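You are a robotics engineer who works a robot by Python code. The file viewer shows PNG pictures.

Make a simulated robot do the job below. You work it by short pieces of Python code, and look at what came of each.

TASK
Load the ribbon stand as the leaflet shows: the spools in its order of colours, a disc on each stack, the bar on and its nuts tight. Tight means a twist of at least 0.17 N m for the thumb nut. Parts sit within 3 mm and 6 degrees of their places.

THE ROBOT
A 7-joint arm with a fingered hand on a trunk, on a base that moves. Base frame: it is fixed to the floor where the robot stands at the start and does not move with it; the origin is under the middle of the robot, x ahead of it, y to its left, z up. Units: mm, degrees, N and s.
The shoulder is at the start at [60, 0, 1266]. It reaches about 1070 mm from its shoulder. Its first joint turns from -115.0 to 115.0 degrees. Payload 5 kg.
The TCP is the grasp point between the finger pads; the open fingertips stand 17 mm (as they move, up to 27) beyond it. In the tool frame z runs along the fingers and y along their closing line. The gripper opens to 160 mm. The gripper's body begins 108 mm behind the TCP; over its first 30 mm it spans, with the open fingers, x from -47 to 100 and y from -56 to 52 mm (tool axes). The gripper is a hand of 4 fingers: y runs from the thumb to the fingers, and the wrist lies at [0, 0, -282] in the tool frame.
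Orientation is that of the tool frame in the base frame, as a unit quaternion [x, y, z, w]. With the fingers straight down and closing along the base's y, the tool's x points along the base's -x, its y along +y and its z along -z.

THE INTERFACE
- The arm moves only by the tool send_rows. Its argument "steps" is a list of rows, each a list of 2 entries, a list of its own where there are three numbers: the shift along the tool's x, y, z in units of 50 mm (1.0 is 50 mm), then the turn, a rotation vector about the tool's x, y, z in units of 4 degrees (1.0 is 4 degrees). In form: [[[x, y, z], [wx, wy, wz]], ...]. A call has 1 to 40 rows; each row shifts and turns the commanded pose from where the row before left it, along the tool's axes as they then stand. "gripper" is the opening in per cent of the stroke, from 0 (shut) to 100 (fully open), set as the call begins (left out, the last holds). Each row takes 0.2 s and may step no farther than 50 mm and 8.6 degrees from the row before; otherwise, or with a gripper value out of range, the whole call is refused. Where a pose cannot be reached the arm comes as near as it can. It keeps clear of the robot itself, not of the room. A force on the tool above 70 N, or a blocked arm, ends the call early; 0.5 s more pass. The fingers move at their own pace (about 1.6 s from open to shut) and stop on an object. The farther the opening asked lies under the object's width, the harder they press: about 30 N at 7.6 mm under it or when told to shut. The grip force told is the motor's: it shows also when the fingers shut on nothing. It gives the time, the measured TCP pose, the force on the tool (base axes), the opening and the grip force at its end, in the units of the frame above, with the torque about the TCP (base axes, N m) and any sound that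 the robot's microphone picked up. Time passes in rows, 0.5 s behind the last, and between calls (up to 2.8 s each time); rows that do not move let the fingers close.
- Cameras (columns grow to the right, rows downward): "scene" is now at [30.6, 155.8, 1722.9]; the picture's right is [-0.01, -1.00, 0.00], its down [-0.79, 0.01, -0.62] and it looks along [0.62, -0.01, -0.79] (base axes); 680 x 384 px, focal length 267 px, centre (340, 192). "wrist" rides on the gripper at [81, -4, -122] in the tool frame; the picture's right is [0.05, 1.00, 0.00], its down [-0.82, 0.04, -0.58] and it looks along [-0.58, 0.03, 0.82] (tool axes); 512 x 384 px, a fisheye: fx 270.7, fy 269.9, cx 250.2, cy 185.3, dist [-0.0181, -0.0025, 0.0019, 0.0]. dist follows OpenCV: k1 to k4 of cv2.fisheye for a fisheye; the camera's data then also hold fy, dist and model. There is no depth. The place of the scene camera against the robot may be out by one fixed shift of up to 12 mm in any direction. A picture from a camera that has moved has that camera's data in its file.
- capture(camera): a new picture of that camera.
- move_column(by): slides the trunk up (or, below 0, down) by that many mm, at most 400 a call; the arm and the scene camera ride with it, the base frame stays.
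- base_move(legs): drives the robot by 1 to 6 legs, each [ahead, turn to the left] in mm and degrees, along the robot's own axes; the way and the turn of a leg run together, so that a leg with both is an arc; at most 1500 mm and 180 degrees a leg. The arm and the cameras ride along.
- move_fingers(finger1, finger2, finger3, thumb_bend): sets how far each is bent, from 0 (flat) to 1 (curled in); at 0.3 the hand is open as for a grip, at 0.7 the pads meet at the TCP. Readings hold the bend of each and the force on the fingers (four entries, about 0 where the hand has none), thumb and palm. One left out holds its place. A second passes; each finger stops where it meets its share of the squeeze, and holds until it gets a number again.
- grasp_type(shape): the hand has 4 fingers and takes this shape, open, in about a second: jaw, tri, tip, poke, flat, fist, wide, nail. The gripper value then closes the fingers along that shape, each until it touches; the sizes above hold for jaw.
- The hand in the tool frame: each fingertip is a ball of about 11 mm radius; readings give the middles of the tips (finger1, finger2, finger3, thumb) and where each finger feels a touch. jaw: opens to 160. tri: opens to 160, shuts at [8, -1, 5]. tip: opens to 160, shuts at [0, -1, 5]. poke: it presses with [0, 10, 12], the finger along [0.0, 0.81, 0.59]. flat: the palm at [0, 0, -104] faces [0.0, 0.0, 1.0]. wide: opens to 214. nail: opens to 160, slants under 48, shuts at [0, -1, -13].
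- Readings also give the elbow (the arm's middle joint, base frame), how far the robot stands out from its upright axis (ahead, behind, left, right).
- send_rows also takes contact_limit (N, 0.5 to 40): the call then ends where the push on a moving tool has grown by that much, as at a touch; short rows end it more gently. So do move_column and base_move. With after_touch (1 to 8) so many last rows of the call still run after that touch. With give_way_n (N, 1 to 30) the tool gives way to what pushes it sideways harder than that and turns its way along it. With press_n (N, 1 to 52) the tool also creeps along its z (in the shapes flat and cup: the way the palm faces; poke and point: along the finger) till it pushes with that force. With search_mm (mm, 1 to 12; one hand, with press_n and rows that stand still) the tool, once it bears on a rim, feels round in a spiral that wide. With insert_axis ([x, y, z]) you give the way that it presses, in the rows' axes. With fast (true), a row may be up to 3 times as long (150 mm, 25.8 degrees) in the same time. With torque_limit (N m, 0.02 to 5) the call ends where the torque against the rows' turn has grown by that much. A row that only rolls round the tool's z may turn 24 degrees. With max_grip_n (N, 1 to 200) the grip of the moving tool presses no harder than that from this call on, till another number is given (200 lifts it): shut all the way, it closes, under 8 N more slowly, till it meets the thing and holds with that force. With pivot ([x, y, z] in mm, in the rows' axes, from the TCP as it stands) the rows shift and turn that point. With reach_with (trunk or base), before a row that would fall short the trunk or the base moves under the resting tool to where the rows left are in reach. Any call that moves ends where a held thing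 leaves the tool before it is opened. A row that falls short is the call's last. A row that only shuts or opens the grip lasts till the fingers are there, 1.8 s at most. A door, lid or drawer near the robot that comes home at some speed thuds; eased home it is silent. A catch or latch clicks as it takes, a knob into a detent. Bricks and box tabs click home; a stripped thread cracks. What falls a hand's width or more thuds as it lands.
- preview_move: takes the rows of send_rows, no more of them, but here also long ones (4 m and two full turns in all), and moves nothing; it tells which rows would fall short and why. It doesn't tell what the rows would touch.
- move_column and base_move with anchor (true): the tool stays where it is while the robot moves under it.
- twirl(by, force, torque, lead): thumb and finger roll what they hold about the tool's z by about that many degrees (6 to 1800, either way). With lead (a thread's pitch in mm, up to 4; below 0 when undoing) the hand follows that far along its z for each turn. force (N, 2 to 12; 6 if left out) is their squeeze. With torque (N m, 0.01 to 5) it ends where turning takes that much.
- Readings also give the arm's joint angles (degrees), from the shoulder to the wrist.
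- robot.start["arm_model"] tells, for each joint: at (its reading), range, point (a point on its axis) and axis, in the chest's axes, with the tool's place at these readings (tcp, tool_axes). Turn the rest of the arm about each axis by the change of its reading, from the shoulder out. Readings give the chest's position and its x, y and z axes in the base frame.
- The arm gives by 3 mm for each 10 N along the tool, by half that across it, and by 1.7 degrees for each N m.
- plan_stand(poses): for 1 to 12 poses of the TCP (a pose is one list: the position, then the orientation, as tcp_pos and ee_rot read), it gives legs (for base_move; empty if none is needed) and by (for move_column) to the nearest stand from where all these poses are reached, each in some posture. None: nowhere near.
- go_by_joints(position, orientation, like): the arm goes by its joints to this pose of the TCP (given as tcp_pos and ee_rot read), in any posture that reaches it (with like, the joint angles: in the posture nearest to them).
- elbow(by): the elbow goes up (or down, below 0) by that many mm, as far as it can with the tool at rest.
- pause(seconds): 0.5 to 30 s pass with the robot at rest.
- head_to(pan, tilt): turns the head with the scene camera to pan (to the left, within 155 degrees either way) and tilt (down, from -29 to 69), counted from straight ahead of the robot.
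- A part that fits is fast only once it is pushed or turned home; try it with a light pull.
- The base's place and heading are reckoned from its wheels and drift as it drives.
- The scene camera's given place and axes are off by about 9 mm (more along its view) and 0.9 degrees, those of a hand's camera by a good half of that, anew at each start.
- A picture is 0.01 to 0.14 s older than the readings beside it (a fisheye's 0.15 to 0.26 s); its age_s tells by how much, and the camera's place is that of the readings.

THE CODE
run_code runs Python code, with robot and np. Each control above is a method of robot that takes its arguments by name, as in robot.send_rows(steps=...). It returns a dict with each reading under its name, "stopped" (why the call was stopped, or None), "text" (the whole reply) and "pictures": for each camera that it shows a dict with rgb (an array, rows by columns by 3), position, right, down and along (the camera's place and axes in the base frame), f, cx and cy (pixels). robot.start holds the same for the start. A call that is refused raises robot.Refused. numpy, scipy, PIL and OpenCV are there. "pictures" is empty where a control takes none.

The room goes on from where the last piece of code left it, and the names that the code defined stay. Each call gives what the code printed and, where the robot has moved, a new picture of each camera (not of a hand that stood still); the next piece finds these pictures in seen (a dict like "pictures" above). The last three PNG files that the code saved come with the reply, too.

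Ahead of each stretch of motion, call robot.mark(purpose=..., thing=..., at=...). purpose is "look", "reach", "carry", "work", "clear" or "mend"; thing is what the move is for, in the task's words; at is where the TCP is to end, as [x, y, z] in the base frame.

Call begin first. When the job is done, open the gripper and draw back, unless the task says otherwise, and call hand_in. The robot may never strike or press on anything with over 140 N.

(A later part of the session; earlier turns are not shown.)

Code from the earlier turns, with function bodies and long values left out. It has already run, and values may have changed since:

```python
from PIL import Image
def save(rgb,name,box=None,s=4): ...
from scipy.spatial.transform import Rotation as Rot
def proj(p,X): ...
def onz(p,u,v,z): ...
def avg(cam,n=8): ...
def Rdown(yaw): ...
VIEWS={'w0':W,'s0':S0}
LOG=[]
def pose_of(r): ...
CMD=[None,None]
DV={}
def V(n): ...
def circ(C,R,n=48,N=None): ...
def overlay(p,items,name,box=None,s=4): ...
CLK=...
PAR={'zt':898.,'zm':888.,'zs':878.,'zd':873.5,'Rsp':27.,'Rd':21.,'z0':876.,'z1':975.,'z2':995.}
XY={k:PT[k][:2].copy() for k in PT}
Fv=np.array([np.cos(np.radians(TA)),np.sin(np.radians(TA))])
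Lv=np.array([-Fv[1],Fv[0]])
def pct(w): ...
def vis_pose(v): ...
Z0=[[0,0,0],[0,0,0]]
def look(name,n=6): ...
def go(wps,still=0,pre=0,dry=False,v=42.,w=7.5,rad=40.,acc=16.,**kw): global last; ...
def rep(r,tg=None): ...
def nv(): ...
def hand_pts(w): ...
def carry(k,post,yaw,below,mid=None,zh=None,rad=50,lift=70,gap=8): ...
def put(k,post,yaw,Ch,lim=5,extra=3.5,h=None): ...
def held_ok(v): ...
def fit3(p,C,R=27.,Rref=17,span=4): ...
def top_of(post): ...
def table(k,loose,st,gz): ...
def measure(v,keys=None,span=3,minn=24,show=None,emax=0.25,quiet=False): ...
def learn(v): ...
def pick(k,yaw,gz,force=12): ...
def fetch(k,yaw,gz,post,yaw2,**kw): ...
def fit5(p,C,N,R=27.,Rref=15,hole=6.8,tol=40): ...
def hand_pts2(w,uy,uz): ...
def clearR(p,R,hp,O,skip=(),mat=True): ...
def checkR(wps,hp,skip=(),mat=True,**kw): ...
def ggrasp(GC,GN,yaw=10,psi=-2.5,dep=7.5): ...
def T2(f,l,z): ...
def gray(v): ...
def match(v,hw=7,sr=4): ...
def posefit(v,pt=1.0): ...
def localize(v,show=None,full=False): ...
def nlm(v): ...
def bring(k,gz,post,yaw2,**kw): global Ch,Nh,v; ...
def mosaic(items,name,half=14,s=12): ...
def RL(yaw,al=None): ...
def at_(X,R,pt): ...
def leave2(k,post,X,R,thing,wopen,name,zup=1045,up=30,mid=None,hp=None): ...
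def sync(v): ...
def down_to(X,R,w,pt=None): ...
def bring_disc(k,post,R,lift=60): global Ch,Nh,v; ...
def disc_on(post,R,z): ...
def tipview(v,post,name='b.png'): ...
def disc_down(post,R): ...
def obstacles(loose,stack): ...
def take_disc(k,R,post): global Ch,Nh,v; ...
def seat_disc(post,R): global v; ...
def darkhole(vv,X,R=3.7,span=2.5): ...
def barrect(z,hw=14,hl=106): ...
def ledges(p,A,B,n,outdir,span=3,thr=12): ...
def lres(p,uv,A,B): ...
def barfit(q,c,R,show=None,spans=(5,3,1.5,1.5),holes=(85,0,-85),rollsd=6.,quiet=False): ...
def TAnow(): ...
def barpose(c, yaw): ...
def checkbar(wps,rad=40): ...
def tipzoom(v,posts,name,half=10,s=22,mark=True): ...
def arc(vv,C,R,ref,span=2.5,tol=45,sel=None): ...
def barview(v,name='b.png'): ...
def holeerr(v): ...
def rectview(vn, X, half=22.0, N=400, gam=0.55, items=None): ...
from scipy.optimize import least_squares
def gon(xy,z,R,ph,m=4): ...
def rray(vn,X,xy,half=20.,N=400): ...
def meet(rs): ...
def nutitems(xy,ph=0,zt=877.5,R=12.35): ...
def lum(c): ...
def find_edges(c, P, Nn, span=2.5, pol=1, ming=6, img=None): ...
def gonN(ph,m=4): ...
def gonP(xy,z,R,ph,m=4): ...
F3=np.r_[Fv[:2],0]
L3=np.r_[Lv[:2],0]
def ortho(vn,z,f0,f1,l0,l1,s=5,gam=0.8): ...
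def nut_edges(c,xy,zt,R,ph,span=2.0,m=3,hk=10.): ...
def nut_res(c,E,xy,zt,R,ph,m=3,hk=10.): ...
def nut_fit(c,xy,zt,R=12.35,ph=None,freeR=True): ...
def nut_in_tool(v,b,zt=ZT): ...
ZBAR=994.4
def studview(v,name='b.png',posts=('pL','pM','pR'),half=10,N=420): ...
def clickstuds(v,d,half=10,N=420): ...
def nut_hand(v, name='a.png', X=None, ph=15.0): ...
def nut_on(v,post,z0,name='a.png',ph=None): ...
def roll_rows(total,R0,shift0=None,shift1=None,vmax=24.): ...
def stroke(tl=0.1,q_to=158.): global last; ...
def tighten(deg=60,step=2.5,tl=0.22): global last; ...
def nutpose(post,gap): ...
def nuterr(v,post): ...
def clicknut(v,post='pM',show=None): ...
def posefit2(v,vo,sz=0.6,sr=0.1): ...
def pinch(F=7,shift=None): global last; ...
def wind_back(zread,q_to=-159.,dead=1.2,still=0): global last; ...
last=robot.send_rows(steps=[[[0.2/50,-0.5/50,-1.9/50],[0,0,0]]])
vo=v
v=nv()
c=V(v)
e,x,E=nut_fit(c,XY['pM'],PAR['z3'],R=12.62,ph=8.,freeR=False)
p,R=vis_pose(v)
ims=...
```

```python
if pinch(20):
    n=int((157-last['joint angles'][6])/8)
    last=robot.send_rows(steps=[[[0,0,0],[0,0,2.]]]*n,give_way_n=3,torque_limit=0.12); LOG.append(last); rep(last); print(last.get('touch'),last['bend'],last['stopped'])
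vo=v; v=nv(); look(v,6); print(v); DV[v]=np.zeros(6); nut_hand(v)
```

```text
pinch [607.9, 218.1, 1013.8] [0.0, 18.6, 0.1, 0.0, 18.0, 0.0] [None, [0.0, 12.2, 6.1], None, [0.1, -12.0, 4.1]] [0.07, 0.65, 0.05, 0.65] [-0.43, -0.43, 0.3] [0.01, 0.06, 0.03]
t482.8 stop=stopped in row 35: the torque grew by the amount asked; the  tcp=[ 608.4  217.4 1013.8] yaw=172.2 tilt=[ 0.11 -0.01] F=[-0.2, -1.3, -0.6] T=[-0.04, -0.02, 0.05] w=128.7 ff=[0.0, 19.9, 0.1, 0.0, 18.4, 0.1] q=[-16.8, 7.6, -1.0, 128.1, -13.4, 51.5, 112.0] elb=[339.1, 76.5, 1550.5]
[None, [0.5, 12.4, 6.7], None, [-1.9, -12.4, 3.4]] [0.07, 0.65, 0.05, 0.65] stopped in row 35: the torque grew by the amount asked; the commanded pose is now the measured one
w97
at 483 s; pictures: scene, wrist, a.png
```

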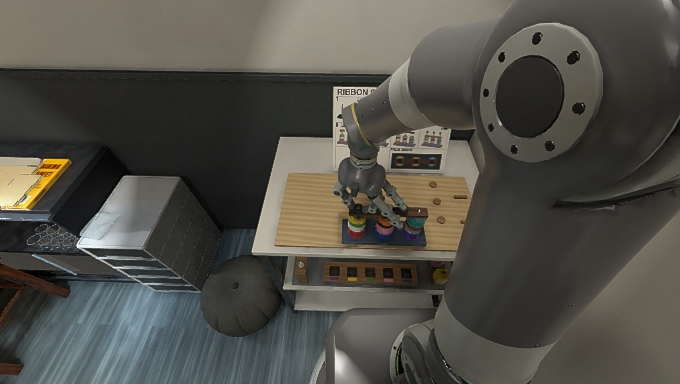

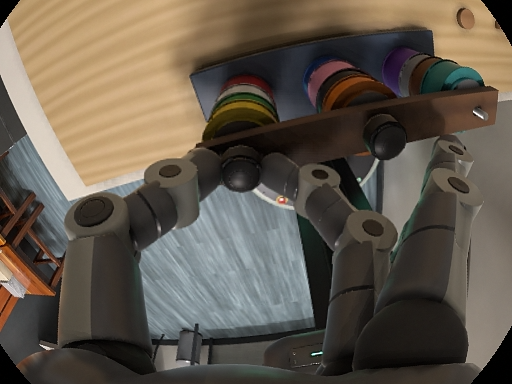

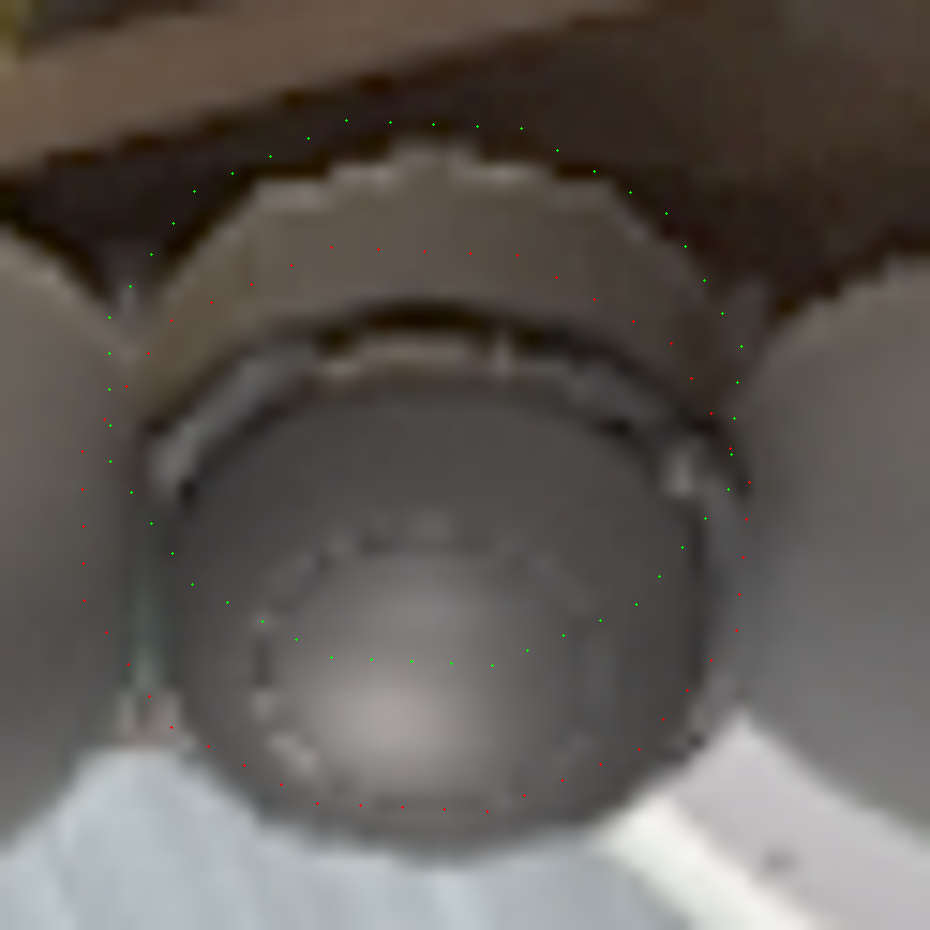

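```python
tighten(52,2.0,0.21)
T=[]
for i in range(3):
    last=robot.pause(seconds=0.5); T.append(last['wrist_torque'][2])
print(T,last['finger forces'],last.get('touch'),last['mean force'])
vo=v; v=nv(); look(v,6); print(v); DV[v]=np.zeros(6); nut_hand(v)
```

```text
t491.9 stop=None tcp=[ 608.7  214.3 1013.3] yaw=120.5 tilt=[-0.06 -0.1 ] F=[3.8, -3.9, -0.6] T=[-0.07, -0.02, 0.16] w=128.6 ff=[0.0, 19.5, 0.0, 0.0, 17.4, 0.1] q=[-21.0, 7.6, -5.8, 128.1, -12.6, 51.8, 162.4] elb=[339.6, 80.2, 1547.0]
turned 51.7 [None, [0.0, 11.9, 5.5], None, [-1.9, -13.5, 3.9]] [[30.0, 118.0, -9.3], [-0.1, 19.4, 6.6], [-29.4, 120.0, -10.9], [0.3, -22.3, 3.0]] None
[0.19, 0.19, 0.19] [0.0, 19.3, 0.1, 0.0, 17.4, 0.1] [None, [-0.4, 12.4, 6.7], None, [-1.7, -13.2, 4.7]] [3.61, -4.39, 0.46]
w98
at 493 s; pictures: scene, wrist, a.png
```

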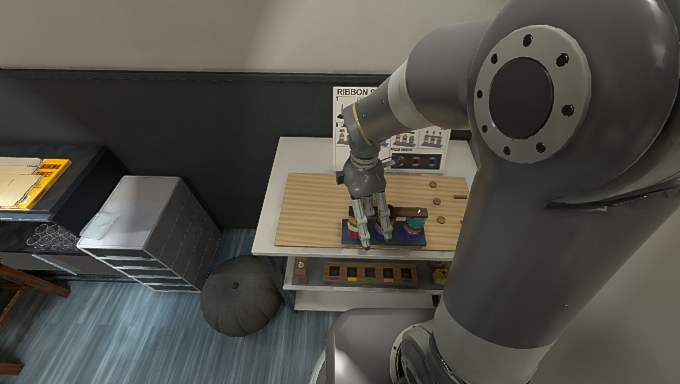

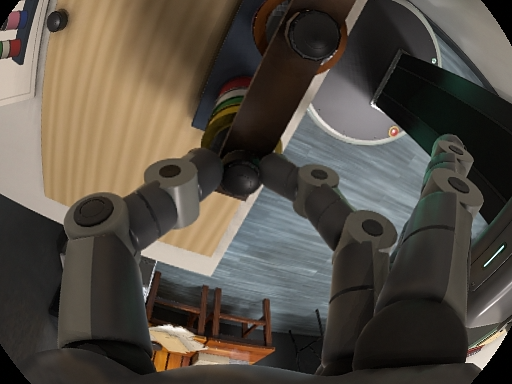

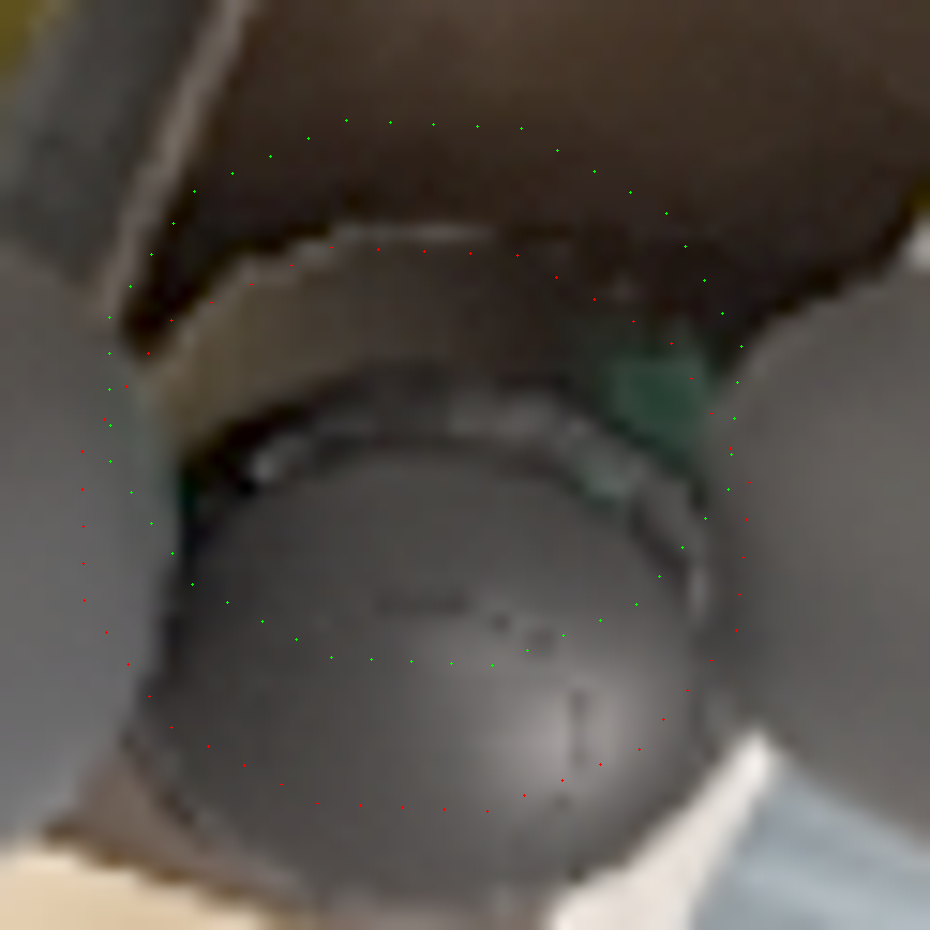

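```python
p,R=pose_of(last)
last=robot.send_rows(steps=[Z0]+roll_rows(-180,R)+[Z0]*2,gripper=pct(32)); LOG.append(last); rep(last)
vo=v; v=nv(); look(v,6); print(v); DV[v]=np.zeros(6); nut_hand(v,X=np.array([0.5,-0.9,2.6])); studview(v)
```

```text
t497.4 stop=None tcp=[ 606.3  210.3 1017.8] yaw=-60.8 tilt=[0.27 0.24] F=[-4.09, -18.93, 9.71] T=[0.06, -0.12, -0.5] w=28.1 ff=[0.1, 24.1, 0.0, 0.0, 0.1, 0.0] q=[-6.1, 6.8, 9.6, 128.6, -15.4, 51.8, -14.1] elb=[335.1, 69.4, 1550.2]
w99
at 498 s; pictures: scene, wrist, a.png, b.png
```

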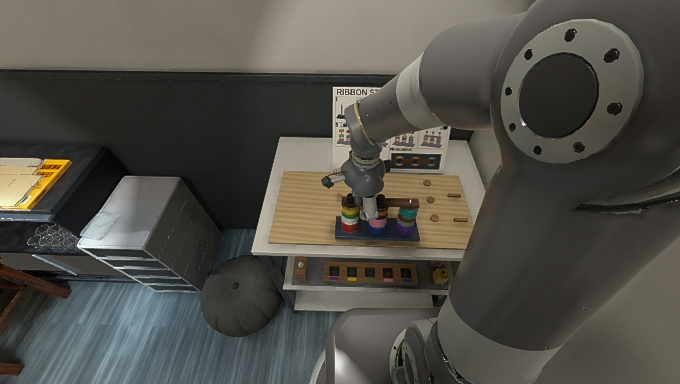

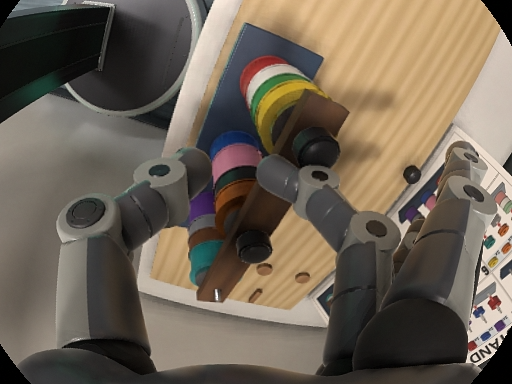

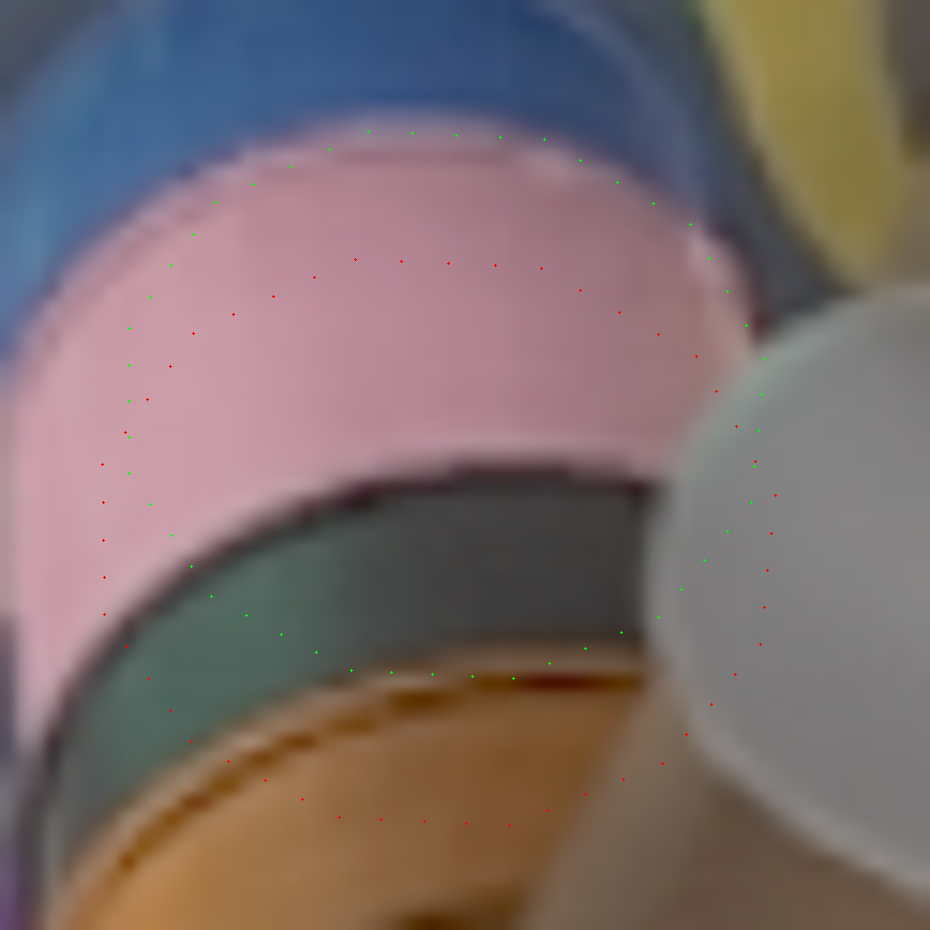

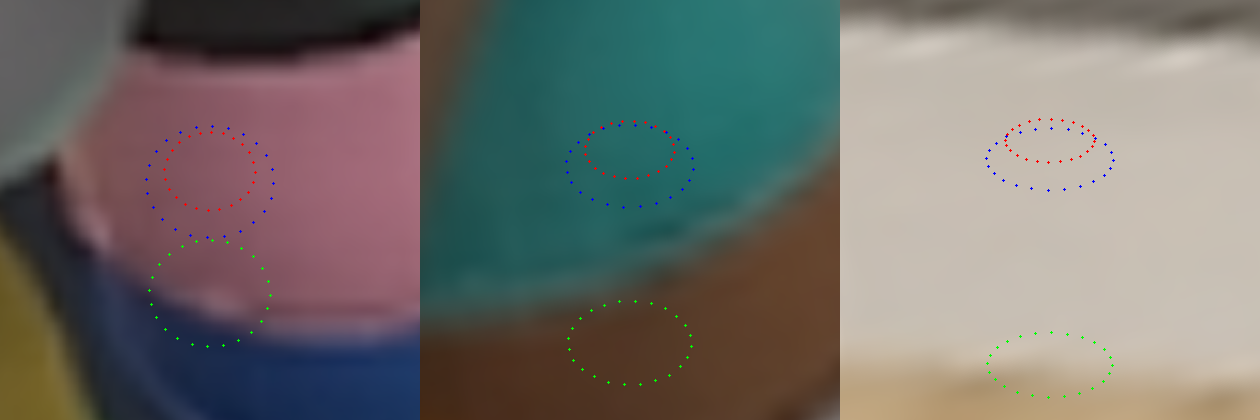

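```python
print(last['text'])
sc=avg('scene',8); SC_AFTER=sc
save(sc['rgb'],'a.png',(250,130,490,270),5)
save(VIEWS[v]['rgb'],'b.png',(120,0,440,330),4)
print([ (r['clock'],list(r['pictures'].keys())) for r in LOG[-6:]])
```

```text
clock: 497.4
tcp_pos: [606.3, 210.3, 1017.8]
ee_rot: [0.506, 0.863, 0.003, 0.001]
wrist_force: [-4.7, -19.8, 10.1]
mean force: [-4.09, -18.93, 9.71]
wrist_torque: [0.06, -0.12, -0.5]
gripper_width: 28.1
gripper_force: 0.1
shape: tip
bend: [0.02, 0.66, 0.02, 0.62]
finger forces: [0.1, 24.1, 0.0, 0.0, 0.1, 0.0]
fingertips: [[29.9, 123.8, -15.4], [0.1, 18.9, 5.1], [-29.9, 123.3, -13.4], [-0.1, -27.9, 4.1]]
touch: [-, [2.5, 29.4, 5.7], -, -]
joint angles: [-6.1, 6.8, 9.6, 128.6, -15.4, 51.8, -14.1]
elbow: [335.1, 69.4, 1550.2]
joints allow a turn about the tool's z of: [190.0, -160.0]
trunk travel left (down, up): [-780.0, 210.0]
robot x, y, heading: [197.0, 20.2, 11.9]
stands out: [579.0, 302.0, 345.0, 345.0]
chest position: [201.1, 20.4, 1170.8]
chest axes: [[0.9785, 0.2064, 0.0013], [-0.2064, 0.9785, 0.0018], [-0.0009, -0.002, 1.0]]
head pan, tilt: [-0.5, 51.9]
[(471.5, []), (473.6, []), (474.9, []), (482.8, []), (491.9, []), (497.4, [])]
at 498 s; pictures: a.png, b.png
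```

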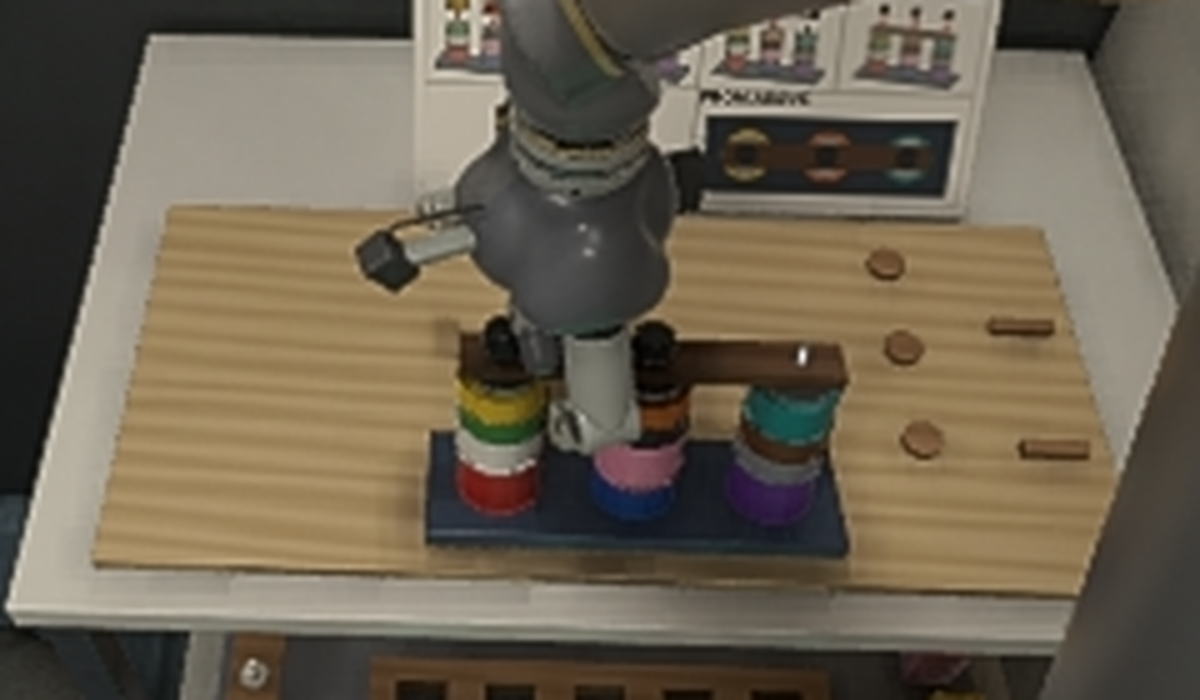

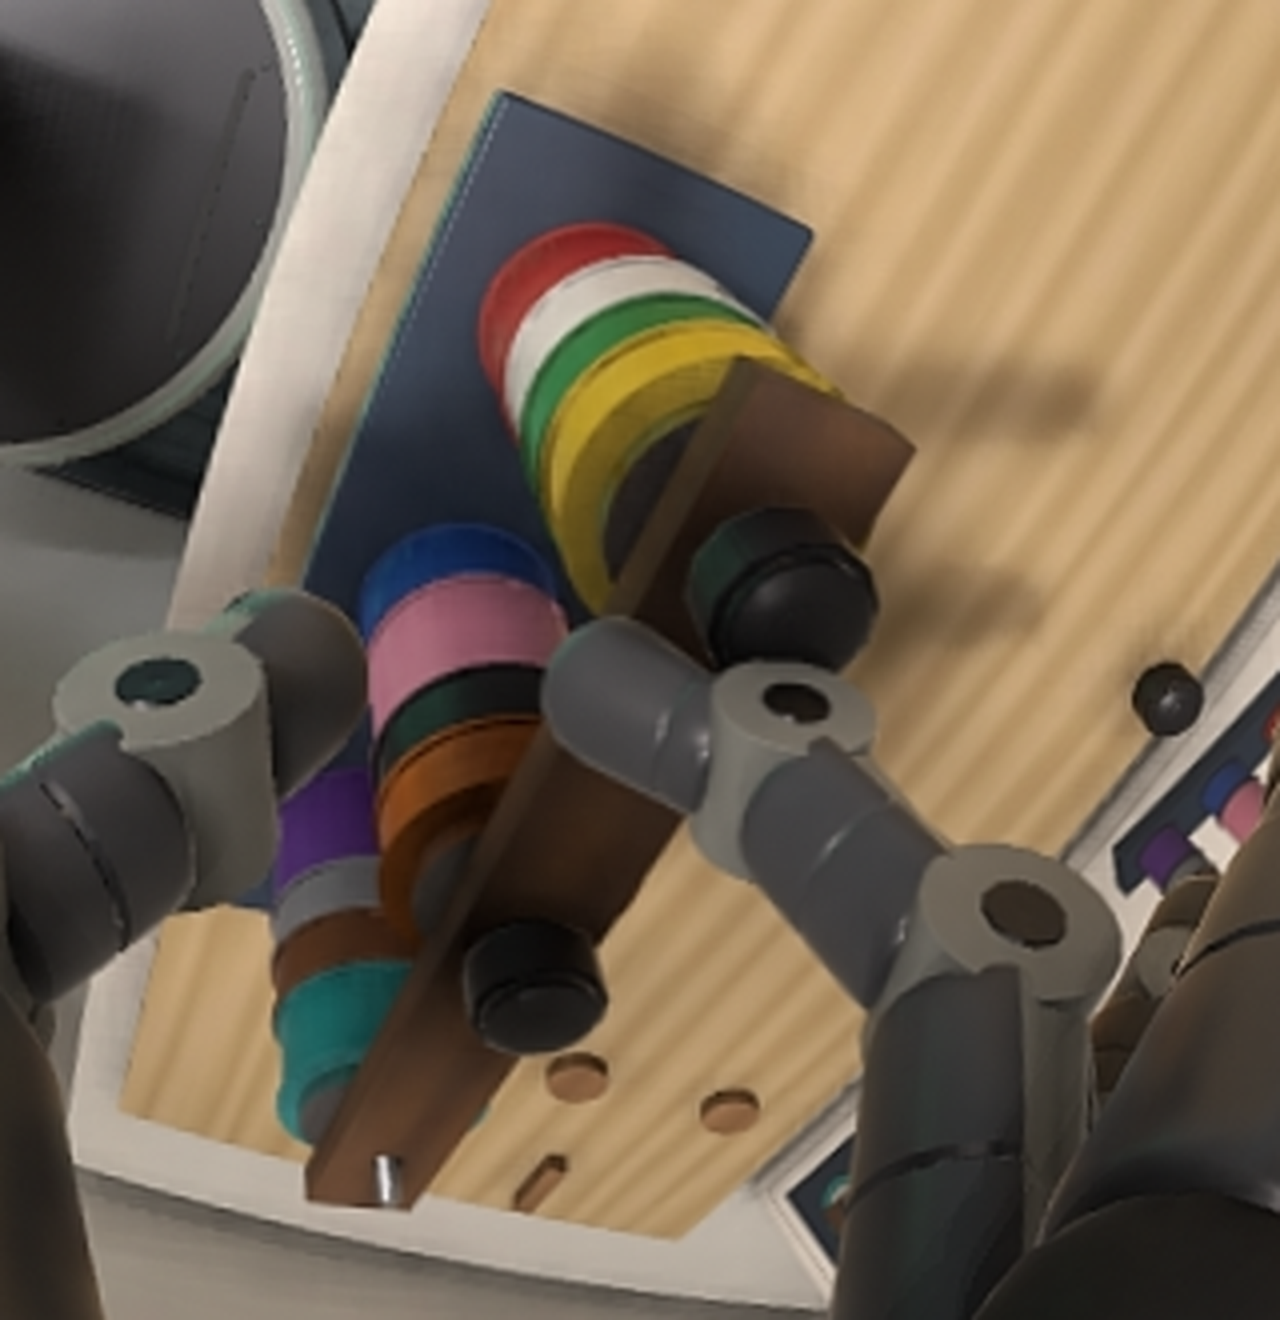

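```python
def s2w0(P):  # stand frame (f,l,z above mat) -> world, as it stood
    P=np.atleast_2d(P); return np.r_[XY['pM'],863.]+P[:,:1]*F3+P[:,1:2]*L3+P[:,2:]*np.array([0,0,1.])
# base corners as it stood, from earlier views
for vn,uvs in (('w70',[(187,238),(268.5,241)]),('w94',[(243,39.5),(187,99),(385,191)])):
    for u in uvs:
        X=onz(V(vn),*u,879.1)-np.r_[XY['pM'],863.]; print(vn,np.round([X@F3,X@L3],1))
c=V(v)
def U(x,y): return np.array([120+(x+.5)/4-.5,(y+.5)/4-.5])
obs=[((-14,110.5,131.4),U(751,361)),((14,110.5,131.4),U(916,448)),((14,-109,131.4),U(412,1210)),((0,-85,143.8),U(390,1200)),((0,0,148.5),U(538,1010)),((0,85,148.5),U(790,610)),((-43,129,16),U(510,93)),((43,129,16),U(813,232))]
B=np.c_[F3,L3,[0,0,1.]]
def s2w(P,x): return np.r_[XY['pM'],863.]+(Rot.from_rotvec(np.radians(x[3:])).apply(np.atleast_2d(P))+x[:3])@B.T
s=least_squares(lambda x:np.concatenate([proj(c,s2w(P,x))[0]-u for P,u in obs]),[10,20,10,0,14,0],loss='soft_l1'); xs=s.x
print(np.round(xs,1),np.round(s.fun.reshape(-1,2),1).tolist())
def flz(X): X=np.atleast_2d(X)-np.r_[XY['pL'],0]; return np.round(np.c_[X@F3,X@L3,X[:,2]],1)
print('base bottom corners',flz(s2w([[a,b,0] for a in(-43,43) for b in(-129,129)],xs)))
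print('pL nut top',flz(s2w([0,85,148.5],xs)),'bar near edge',flz(s2w([[-14,85,131.4],[-14,60,131.4]],xs)))
p,R=vis_pose(v); print('tcp',flz(p),'finger ball',flz(p+R.apply(last['fingertips'][1])),'touch',flz(p+R.apply(last['touch'][1])),'thumb',flz(p+R.apply(last['fingertips'][3])))
it=[(proj(c,s2w(circ([0,l,148.5],12.5,24),xs)),(255,0,0)) for l in(0,85)]
it+=[(proj(c,s2w([[a,b,z] for b in np.linspace(-L,L,40)],xs)),col) for a,z,L,col in((-14,131.4,110,(0,255,0)),(14,131.4,110,(0,255,0)),(-14,121.4,110,(255,255,0)),(-43,16,129,(0,255,255)),(43,16,129,(0,255,255)))]
overlay(c,it,'a.png',(120,0,440,330),4)
```

```text
w70 [-38.3 141.3]
w70 [ 39.8 143. ]
w94 [ 43.6 126.8]
w94 [-38.5 129.5]
w94 [  38.7 -127.7]
[ 9.5 20.9  6.3 -0.2  8.   0.1] [[0.4, 0.5], [-1.1, -2.5], [-0.2, -0.5], [0.1, 0.8], [0.1, -0.5], [0.3, 0.4], [-1.6, -0.5], [4.3, 1.4]]
base bottom corners [[ -32.3 -193.1  875.6]
 [ -33.    64.8  874.8]
 [  52.9 -193.   863.7]
 [  52.2   65.   862.9]]
pL nut top [[  30.3   21.4 1016.1]] bar near edge [[  14.1   21.3 1001.1]
 [  14.1   -3.7 1001.2]]
tcp [[  -1.4   -6.5 1017.6]] finger ball [[  16.4   -0.  1012.5]] touch [[  25.5    5.8 1012. ]] thumb [[ -27.6  -16.  1013.3]]
at 498 s; pictures: a.png
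```

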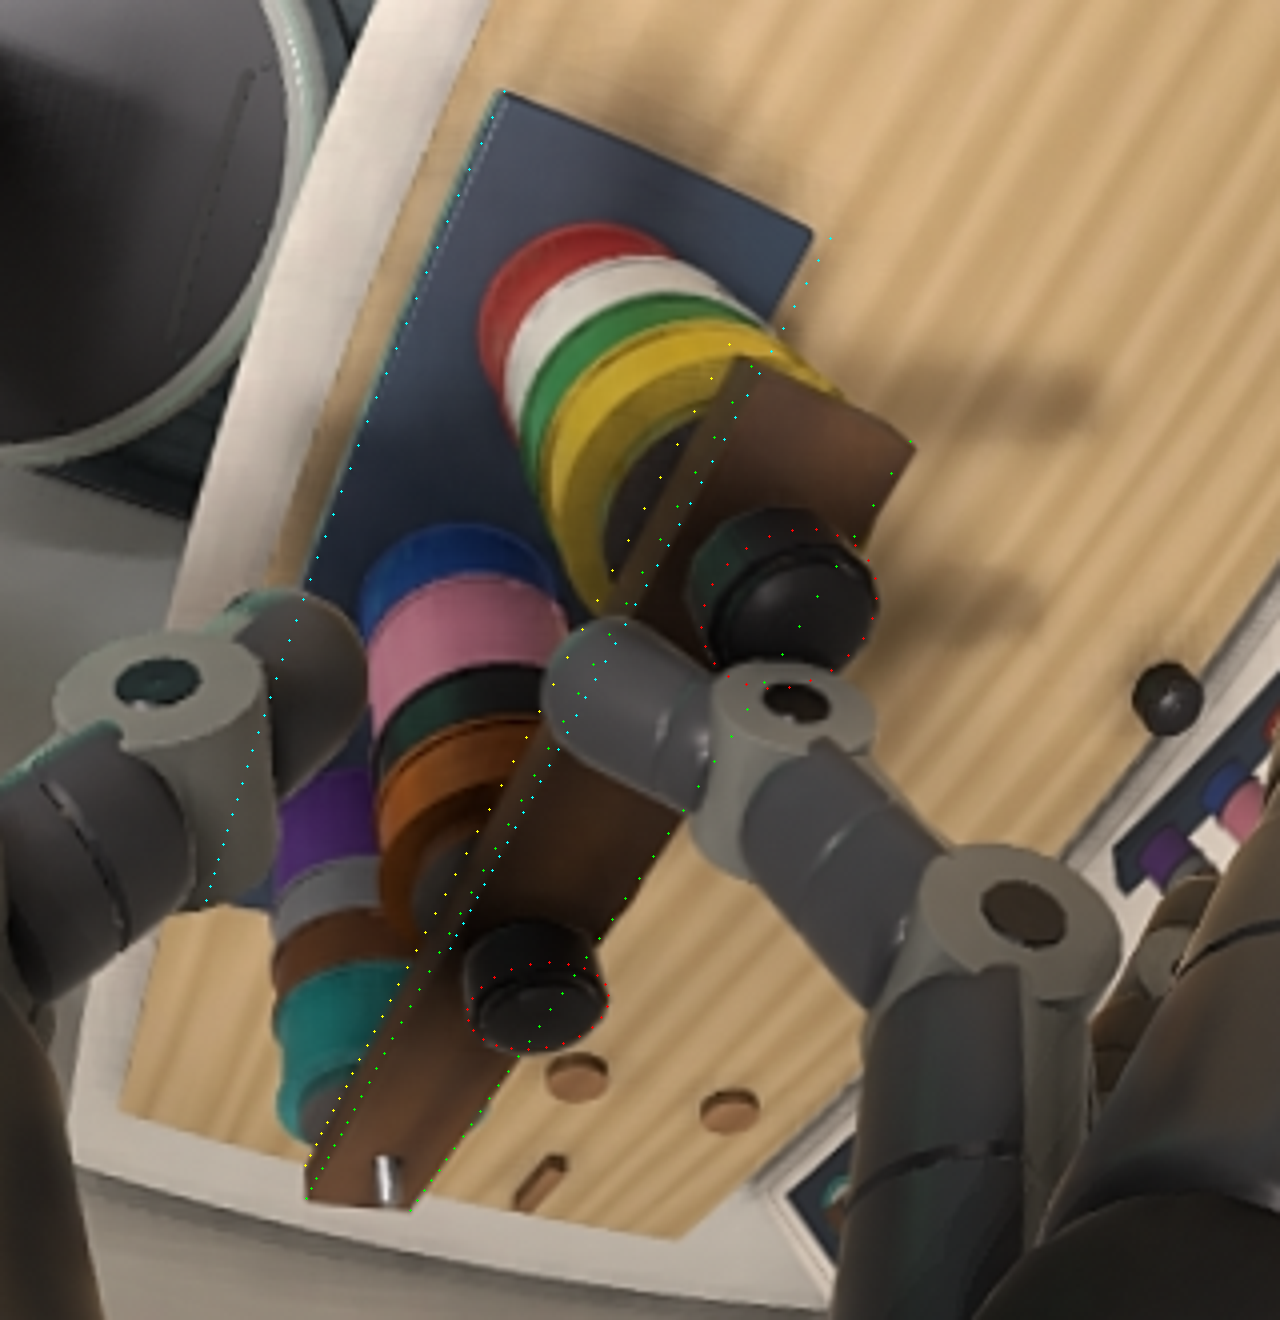

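```python
robot.mark(purpose='mend',thing='ribbon stand',at=[578.,202.,1016.])
def nudge(df,dl,dz,n=4,still=2,**kw):
    global last
    R=pose_of(last)[1]; d=R.inv().apply(df*F3+dl*L3+[0,0,dz])/50/n
    last=robot.send_rows(steps=[[[float(x) for x in d],[0,0,0]]]*n+[Z0]*still,**kw); LOG.append(last)
    F=np.array(last.get('mean force',last['wrist_force'])); print(last['clock'],last['stopped'],'tcp',flz(pose_of(last)[0]),'F(f,l,z)',np.round([F@F3,F@L3,F[2]],1),last['finger forces'],last['fingertips'][1],last.get('touch'),last['text'].split('\n')[-1])
nudge(-7,-4,0,5)
v=nv(); look(v,3); DV[v]=np.zeros(6); save(VIEWS[v]['rgb'],'b.png',(120,0,440,330),3)
```

```text
499.4 None tcp [[  -9.1   -7.7 1019.8]] F(f,l,z) [ -9.  -11.7  17.1] [0.1, 25.1, 0.1, 0.0, 0.0, 0.1] [-0.2, 28.8, 7.1] [None, [2.0, 35.4, 12.0], None, None] head pan, tilt: [-0.5, 51.9]
at 499 s; pictures: scene, wrist, b.png
```

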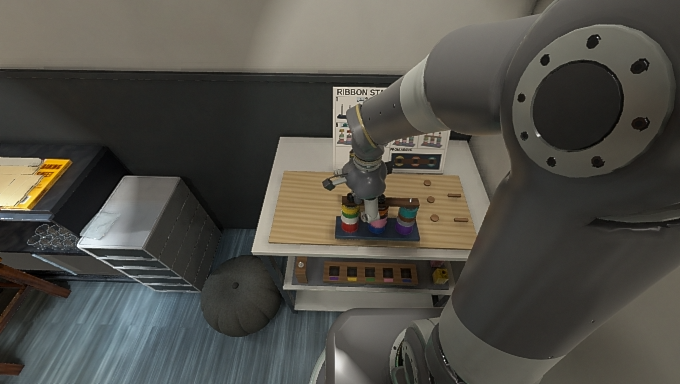

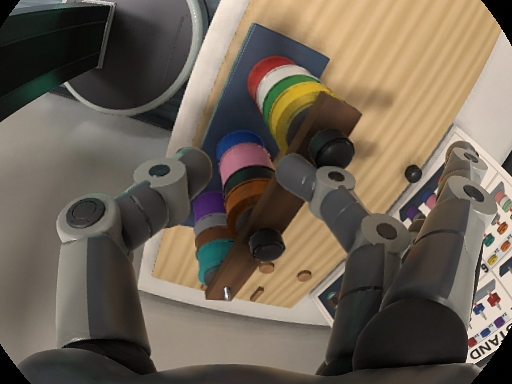

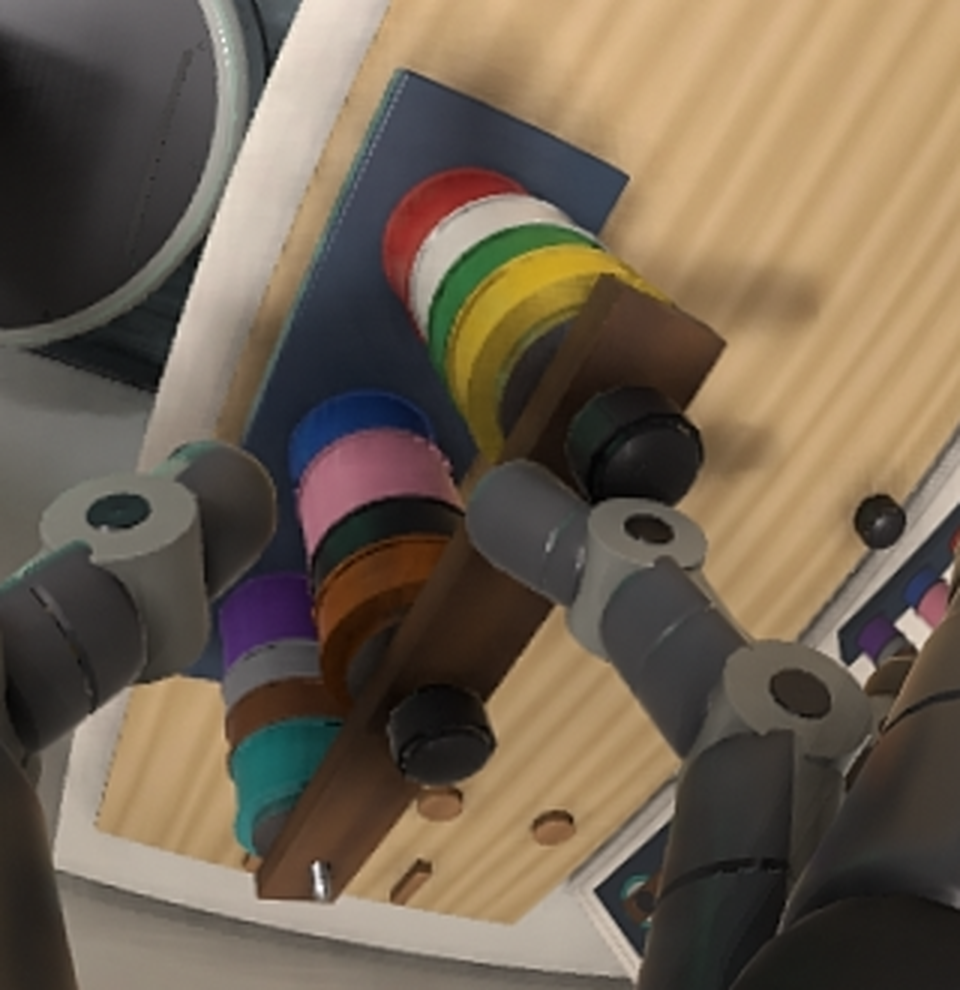

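```python
nudge(-12,-2.5,0,8)
v=nv(); look(v,3); DV[v]=np.zeros(6); save(VIEWS[v]['rgb'],'b.png',(120,0,440,330),3)
```

```text
501.9 None tcp [[ -19.2   -8.6 1017.9]] F(f,l,z) [-8.4 -5.6  9.1] [0.1, 12.3, 0.1, 0.0, 0.0, 0.0] [0.5, 26.8, 6.3] [None, [3.5, 39.5, 4.6], None, None] head pan, tilt: [-0.5, 51.9]
at 502 s; pictures: scene, wrist, b.png
```

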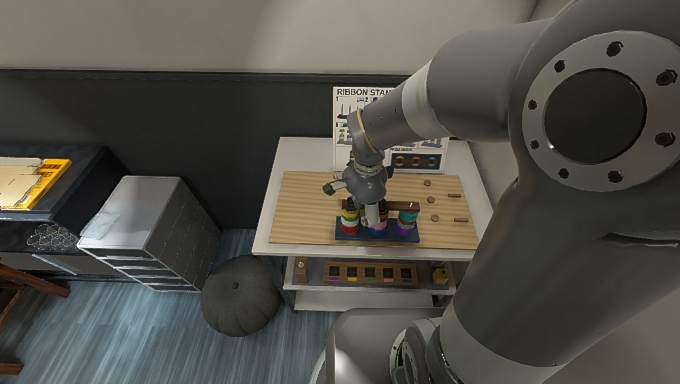

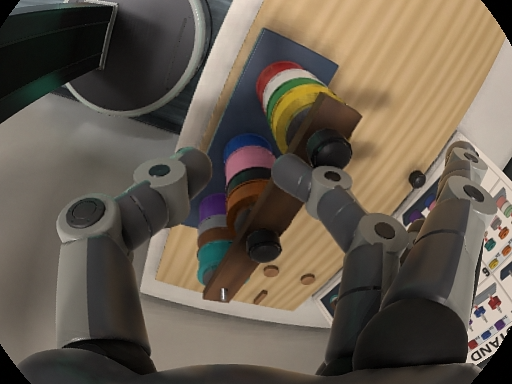

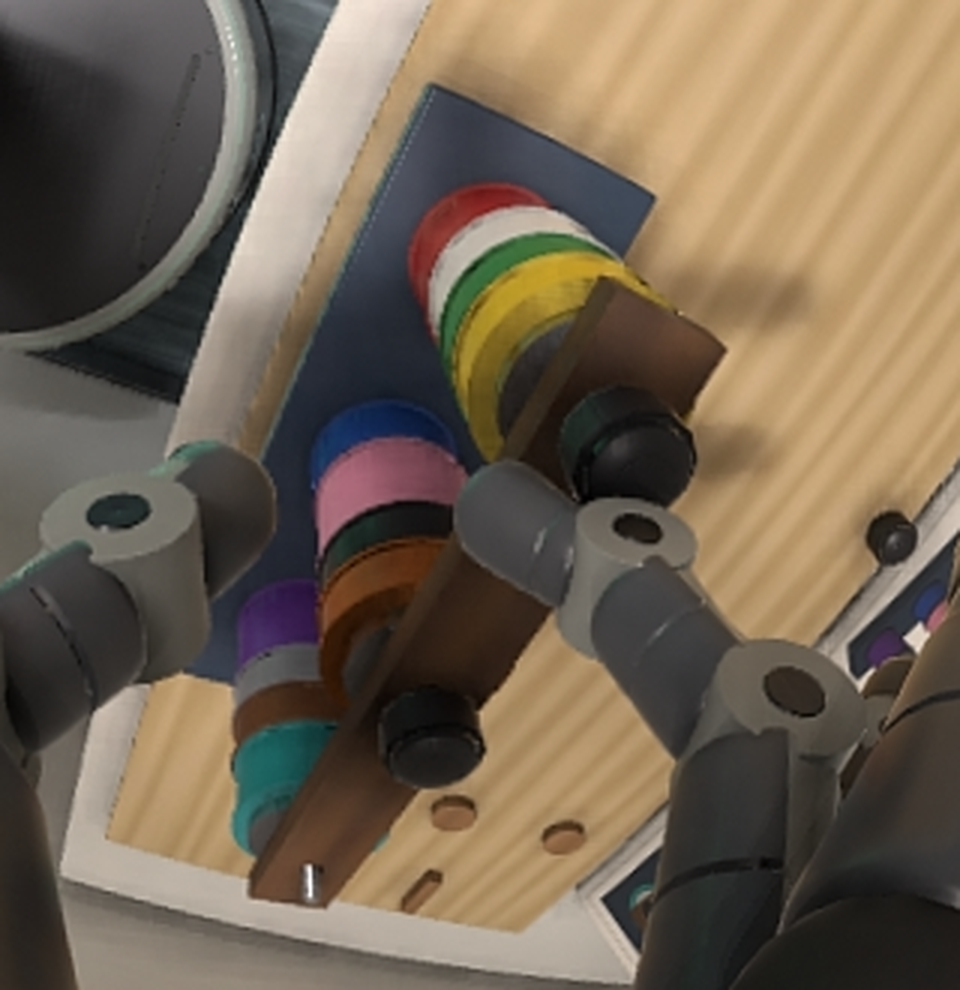

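```python
nudge(-13,-1.0,0,10)
v=nv(); look(v,3); DV[v]=np.zeros(6); save(VIEWS[v]['rgb'],'b.png',(120,0,440,330),3)
```

```text
504.8 None tcp [[ -29.6  -11.6 1015.8]] F(f,l,z) [ -2.1 -10.8   5.4] [0.0, 11.5, 0.0, 0.0, 0.0, 0.0] [0.5, 29.2, 7.4] [None, [6.5, 40.9, 6.5], None, None] head pan, tilt: [-0.5, 51.9]
at 505 s; pictures: scene, wrist, b.png
```

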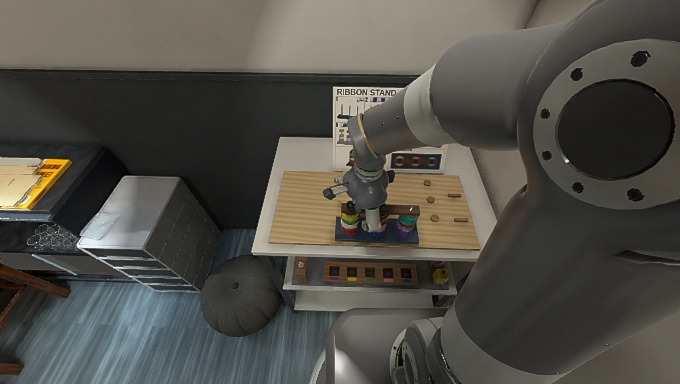

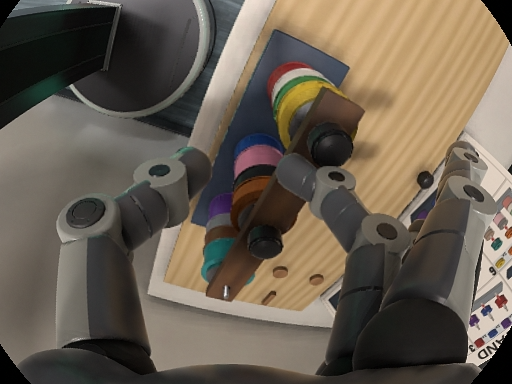

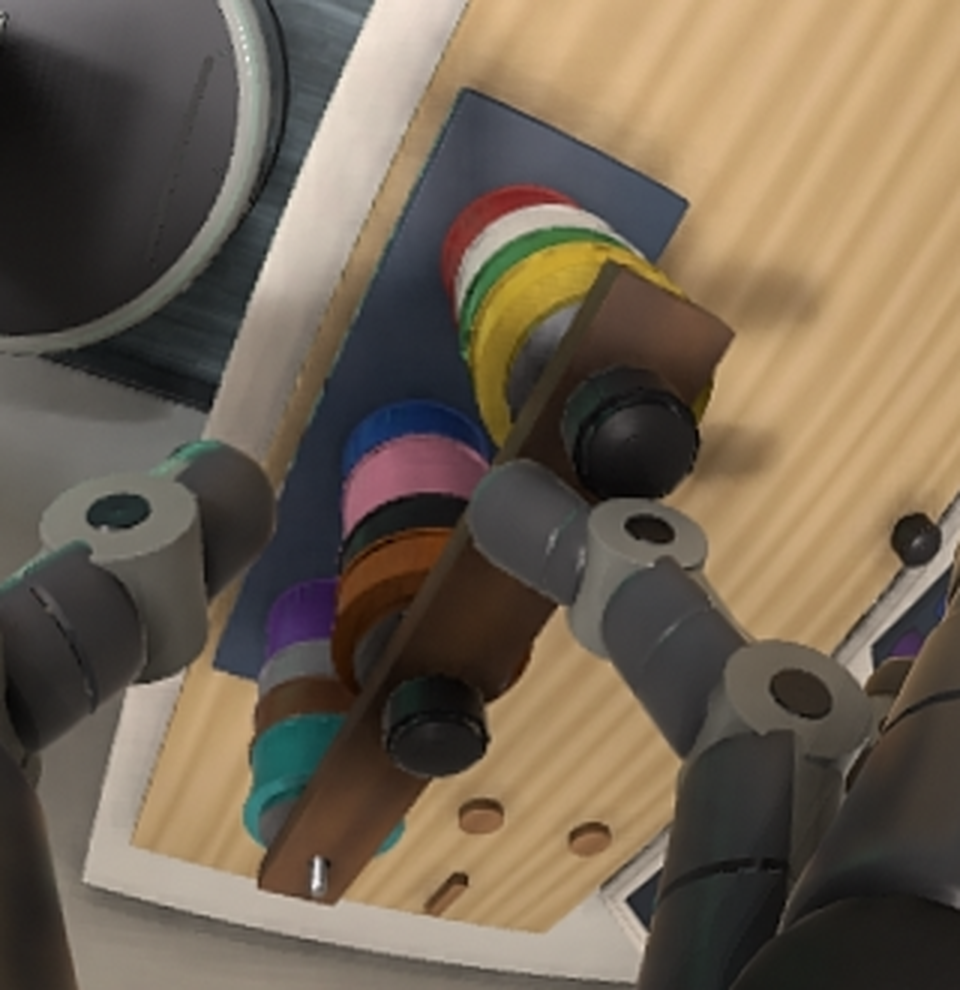

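```python
def standfit(v,obs,x0):
    c=V(v)
    s=least_squares(lambda x:np.concatenate([proj(c,s2w(P,x))[0]-u for P,u in obs]),x0,loss='soft_l1')
    print(np.round(s.x,1),np.round(s.fun.reshape(-1,2),1).tolist()); return s.x
def U(x,y,s=3): return np.array([120+(x+.5)/s-.5,(y+.5)/s-.5])
obs=[((-14,110.5,131.4),U(617,268)),((14,110.5,131.4),U(735,333)),((14,-109,131.4),U(333,905)),((0,-85,143.8),U(319,888)),((0,0,148.5),U(437,737)),((0,85,148.5),U(633,446)),((-40,129,16),U(465,90)),((40,129,16),U(688,204)),((-40,-129,16),U(214,668))]
xs=standfit(v,obs,[9,21,0,0,0,0])
print('base bottom corners',flz(s2w([[a,b,0] for a in(-40,40) for b in(-129,129)],xs)))
print('pL nut top',flz(s2w([0,85,148.5],xs)))
p,R=vis_pose(v); print('tcp',flz(p),'finger ball',flz(p+R.apply(last['fingertips'][1])),'touch',flz(p+R.apply(last['touch'][1])))
```

```text
[ 8.3 21.2 -0.7 -0.  -0.  -0.4] [[-0.1, 0.1], [-1.2, -0.4], [0.1, -1.7], [-0.7, 0.7], [0.1, 0.8], [0.9, 0.0], [1.8, 0.2], [-0.7, -0.5], [0.2, 0.1]]
base bottom corners [[ -32.  -192.6  862.3]
 [ -30.4   65.4  862.2]
 [  48.  -193.1  862.3]
 [  49.6   64.9  862.2]]
pL nut top [[   9.3   21.2 1010.8]]
tcp [[ -30.5  -10.9 1016.2]] finger ball [[  -3.1   -0.4 1009.2]] touch [[   5.8    9.2 1010.2]]
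at 505 s; pictures: none, as the robot has not moved
```

```python
XY0={k:XY[k].copy() for k in('pL','pM','pR')}
for k,l in(('pL',85),('pM',0),('pR',-85)): print(k,s2w([0,l,143.8],xs))
NEW={k:s2w([0,l,143.8],xs)[0][:2] for k,l in(('pL',85),('pM',0),('pR',-85))}
CMD[0],CMD[1]=pose_of(last); CMD[0]=CMD[0]+1.6*L3-[0,0,1.6]
p0=CMD[0].copy(); YT=-62.
R=Rdown(YT); top=np.r_[NEW['pL'],1040.]
go([(p0-10*L3-2*F3+[0,0,4],CMD[1]),(p0-10*L3-2*F3+[0,0,28],CMD[1]),(top,R)],v=8,acc=3,rad=8,still=3)
print(last['fingertips'])
for k in NEW: XY[k]=NEW[k].copy()
v=nv(); look(v,8); print(v); DV[v]=np.zeros(6); studview(v,half=16); save(VIEWS[v]['rgb'],'a.png',(0,0,512,384),2)
```

```text
pL [[ 612.28  239.59 1006.05]]
pM [[ 625.89  155.69 1006.09]]
pR [[ 639.49   71.78 1006.13]]
t509.3 stop=None tcp=[ 610.1  240.8 1038.1] yaw=-61.4 tilt=[-0.31 -0.08] F=[0.02, 0.27, -0.12] T=[0.04, -0.01, -0.02] w=31.5 ff=[0.1, 0.0, 0.1, 0.0, 0.1, 0.0] q=[-8.0, 7.3, 11.2, 124.2, -16.9, 57.2, -11.7] elb=[341.3, 70.7, 1549.0] err=[-2.18  1.21 -1.9 ]
[[29.9, 123.8, -15.4], [-0.2, 27.8, 6.1], [-29.9, 123.3, -13.4], [-0.1, -27.9, 4.1]]
w103
at 509 s; pictures: scene, wrist, b.png, a.png
```

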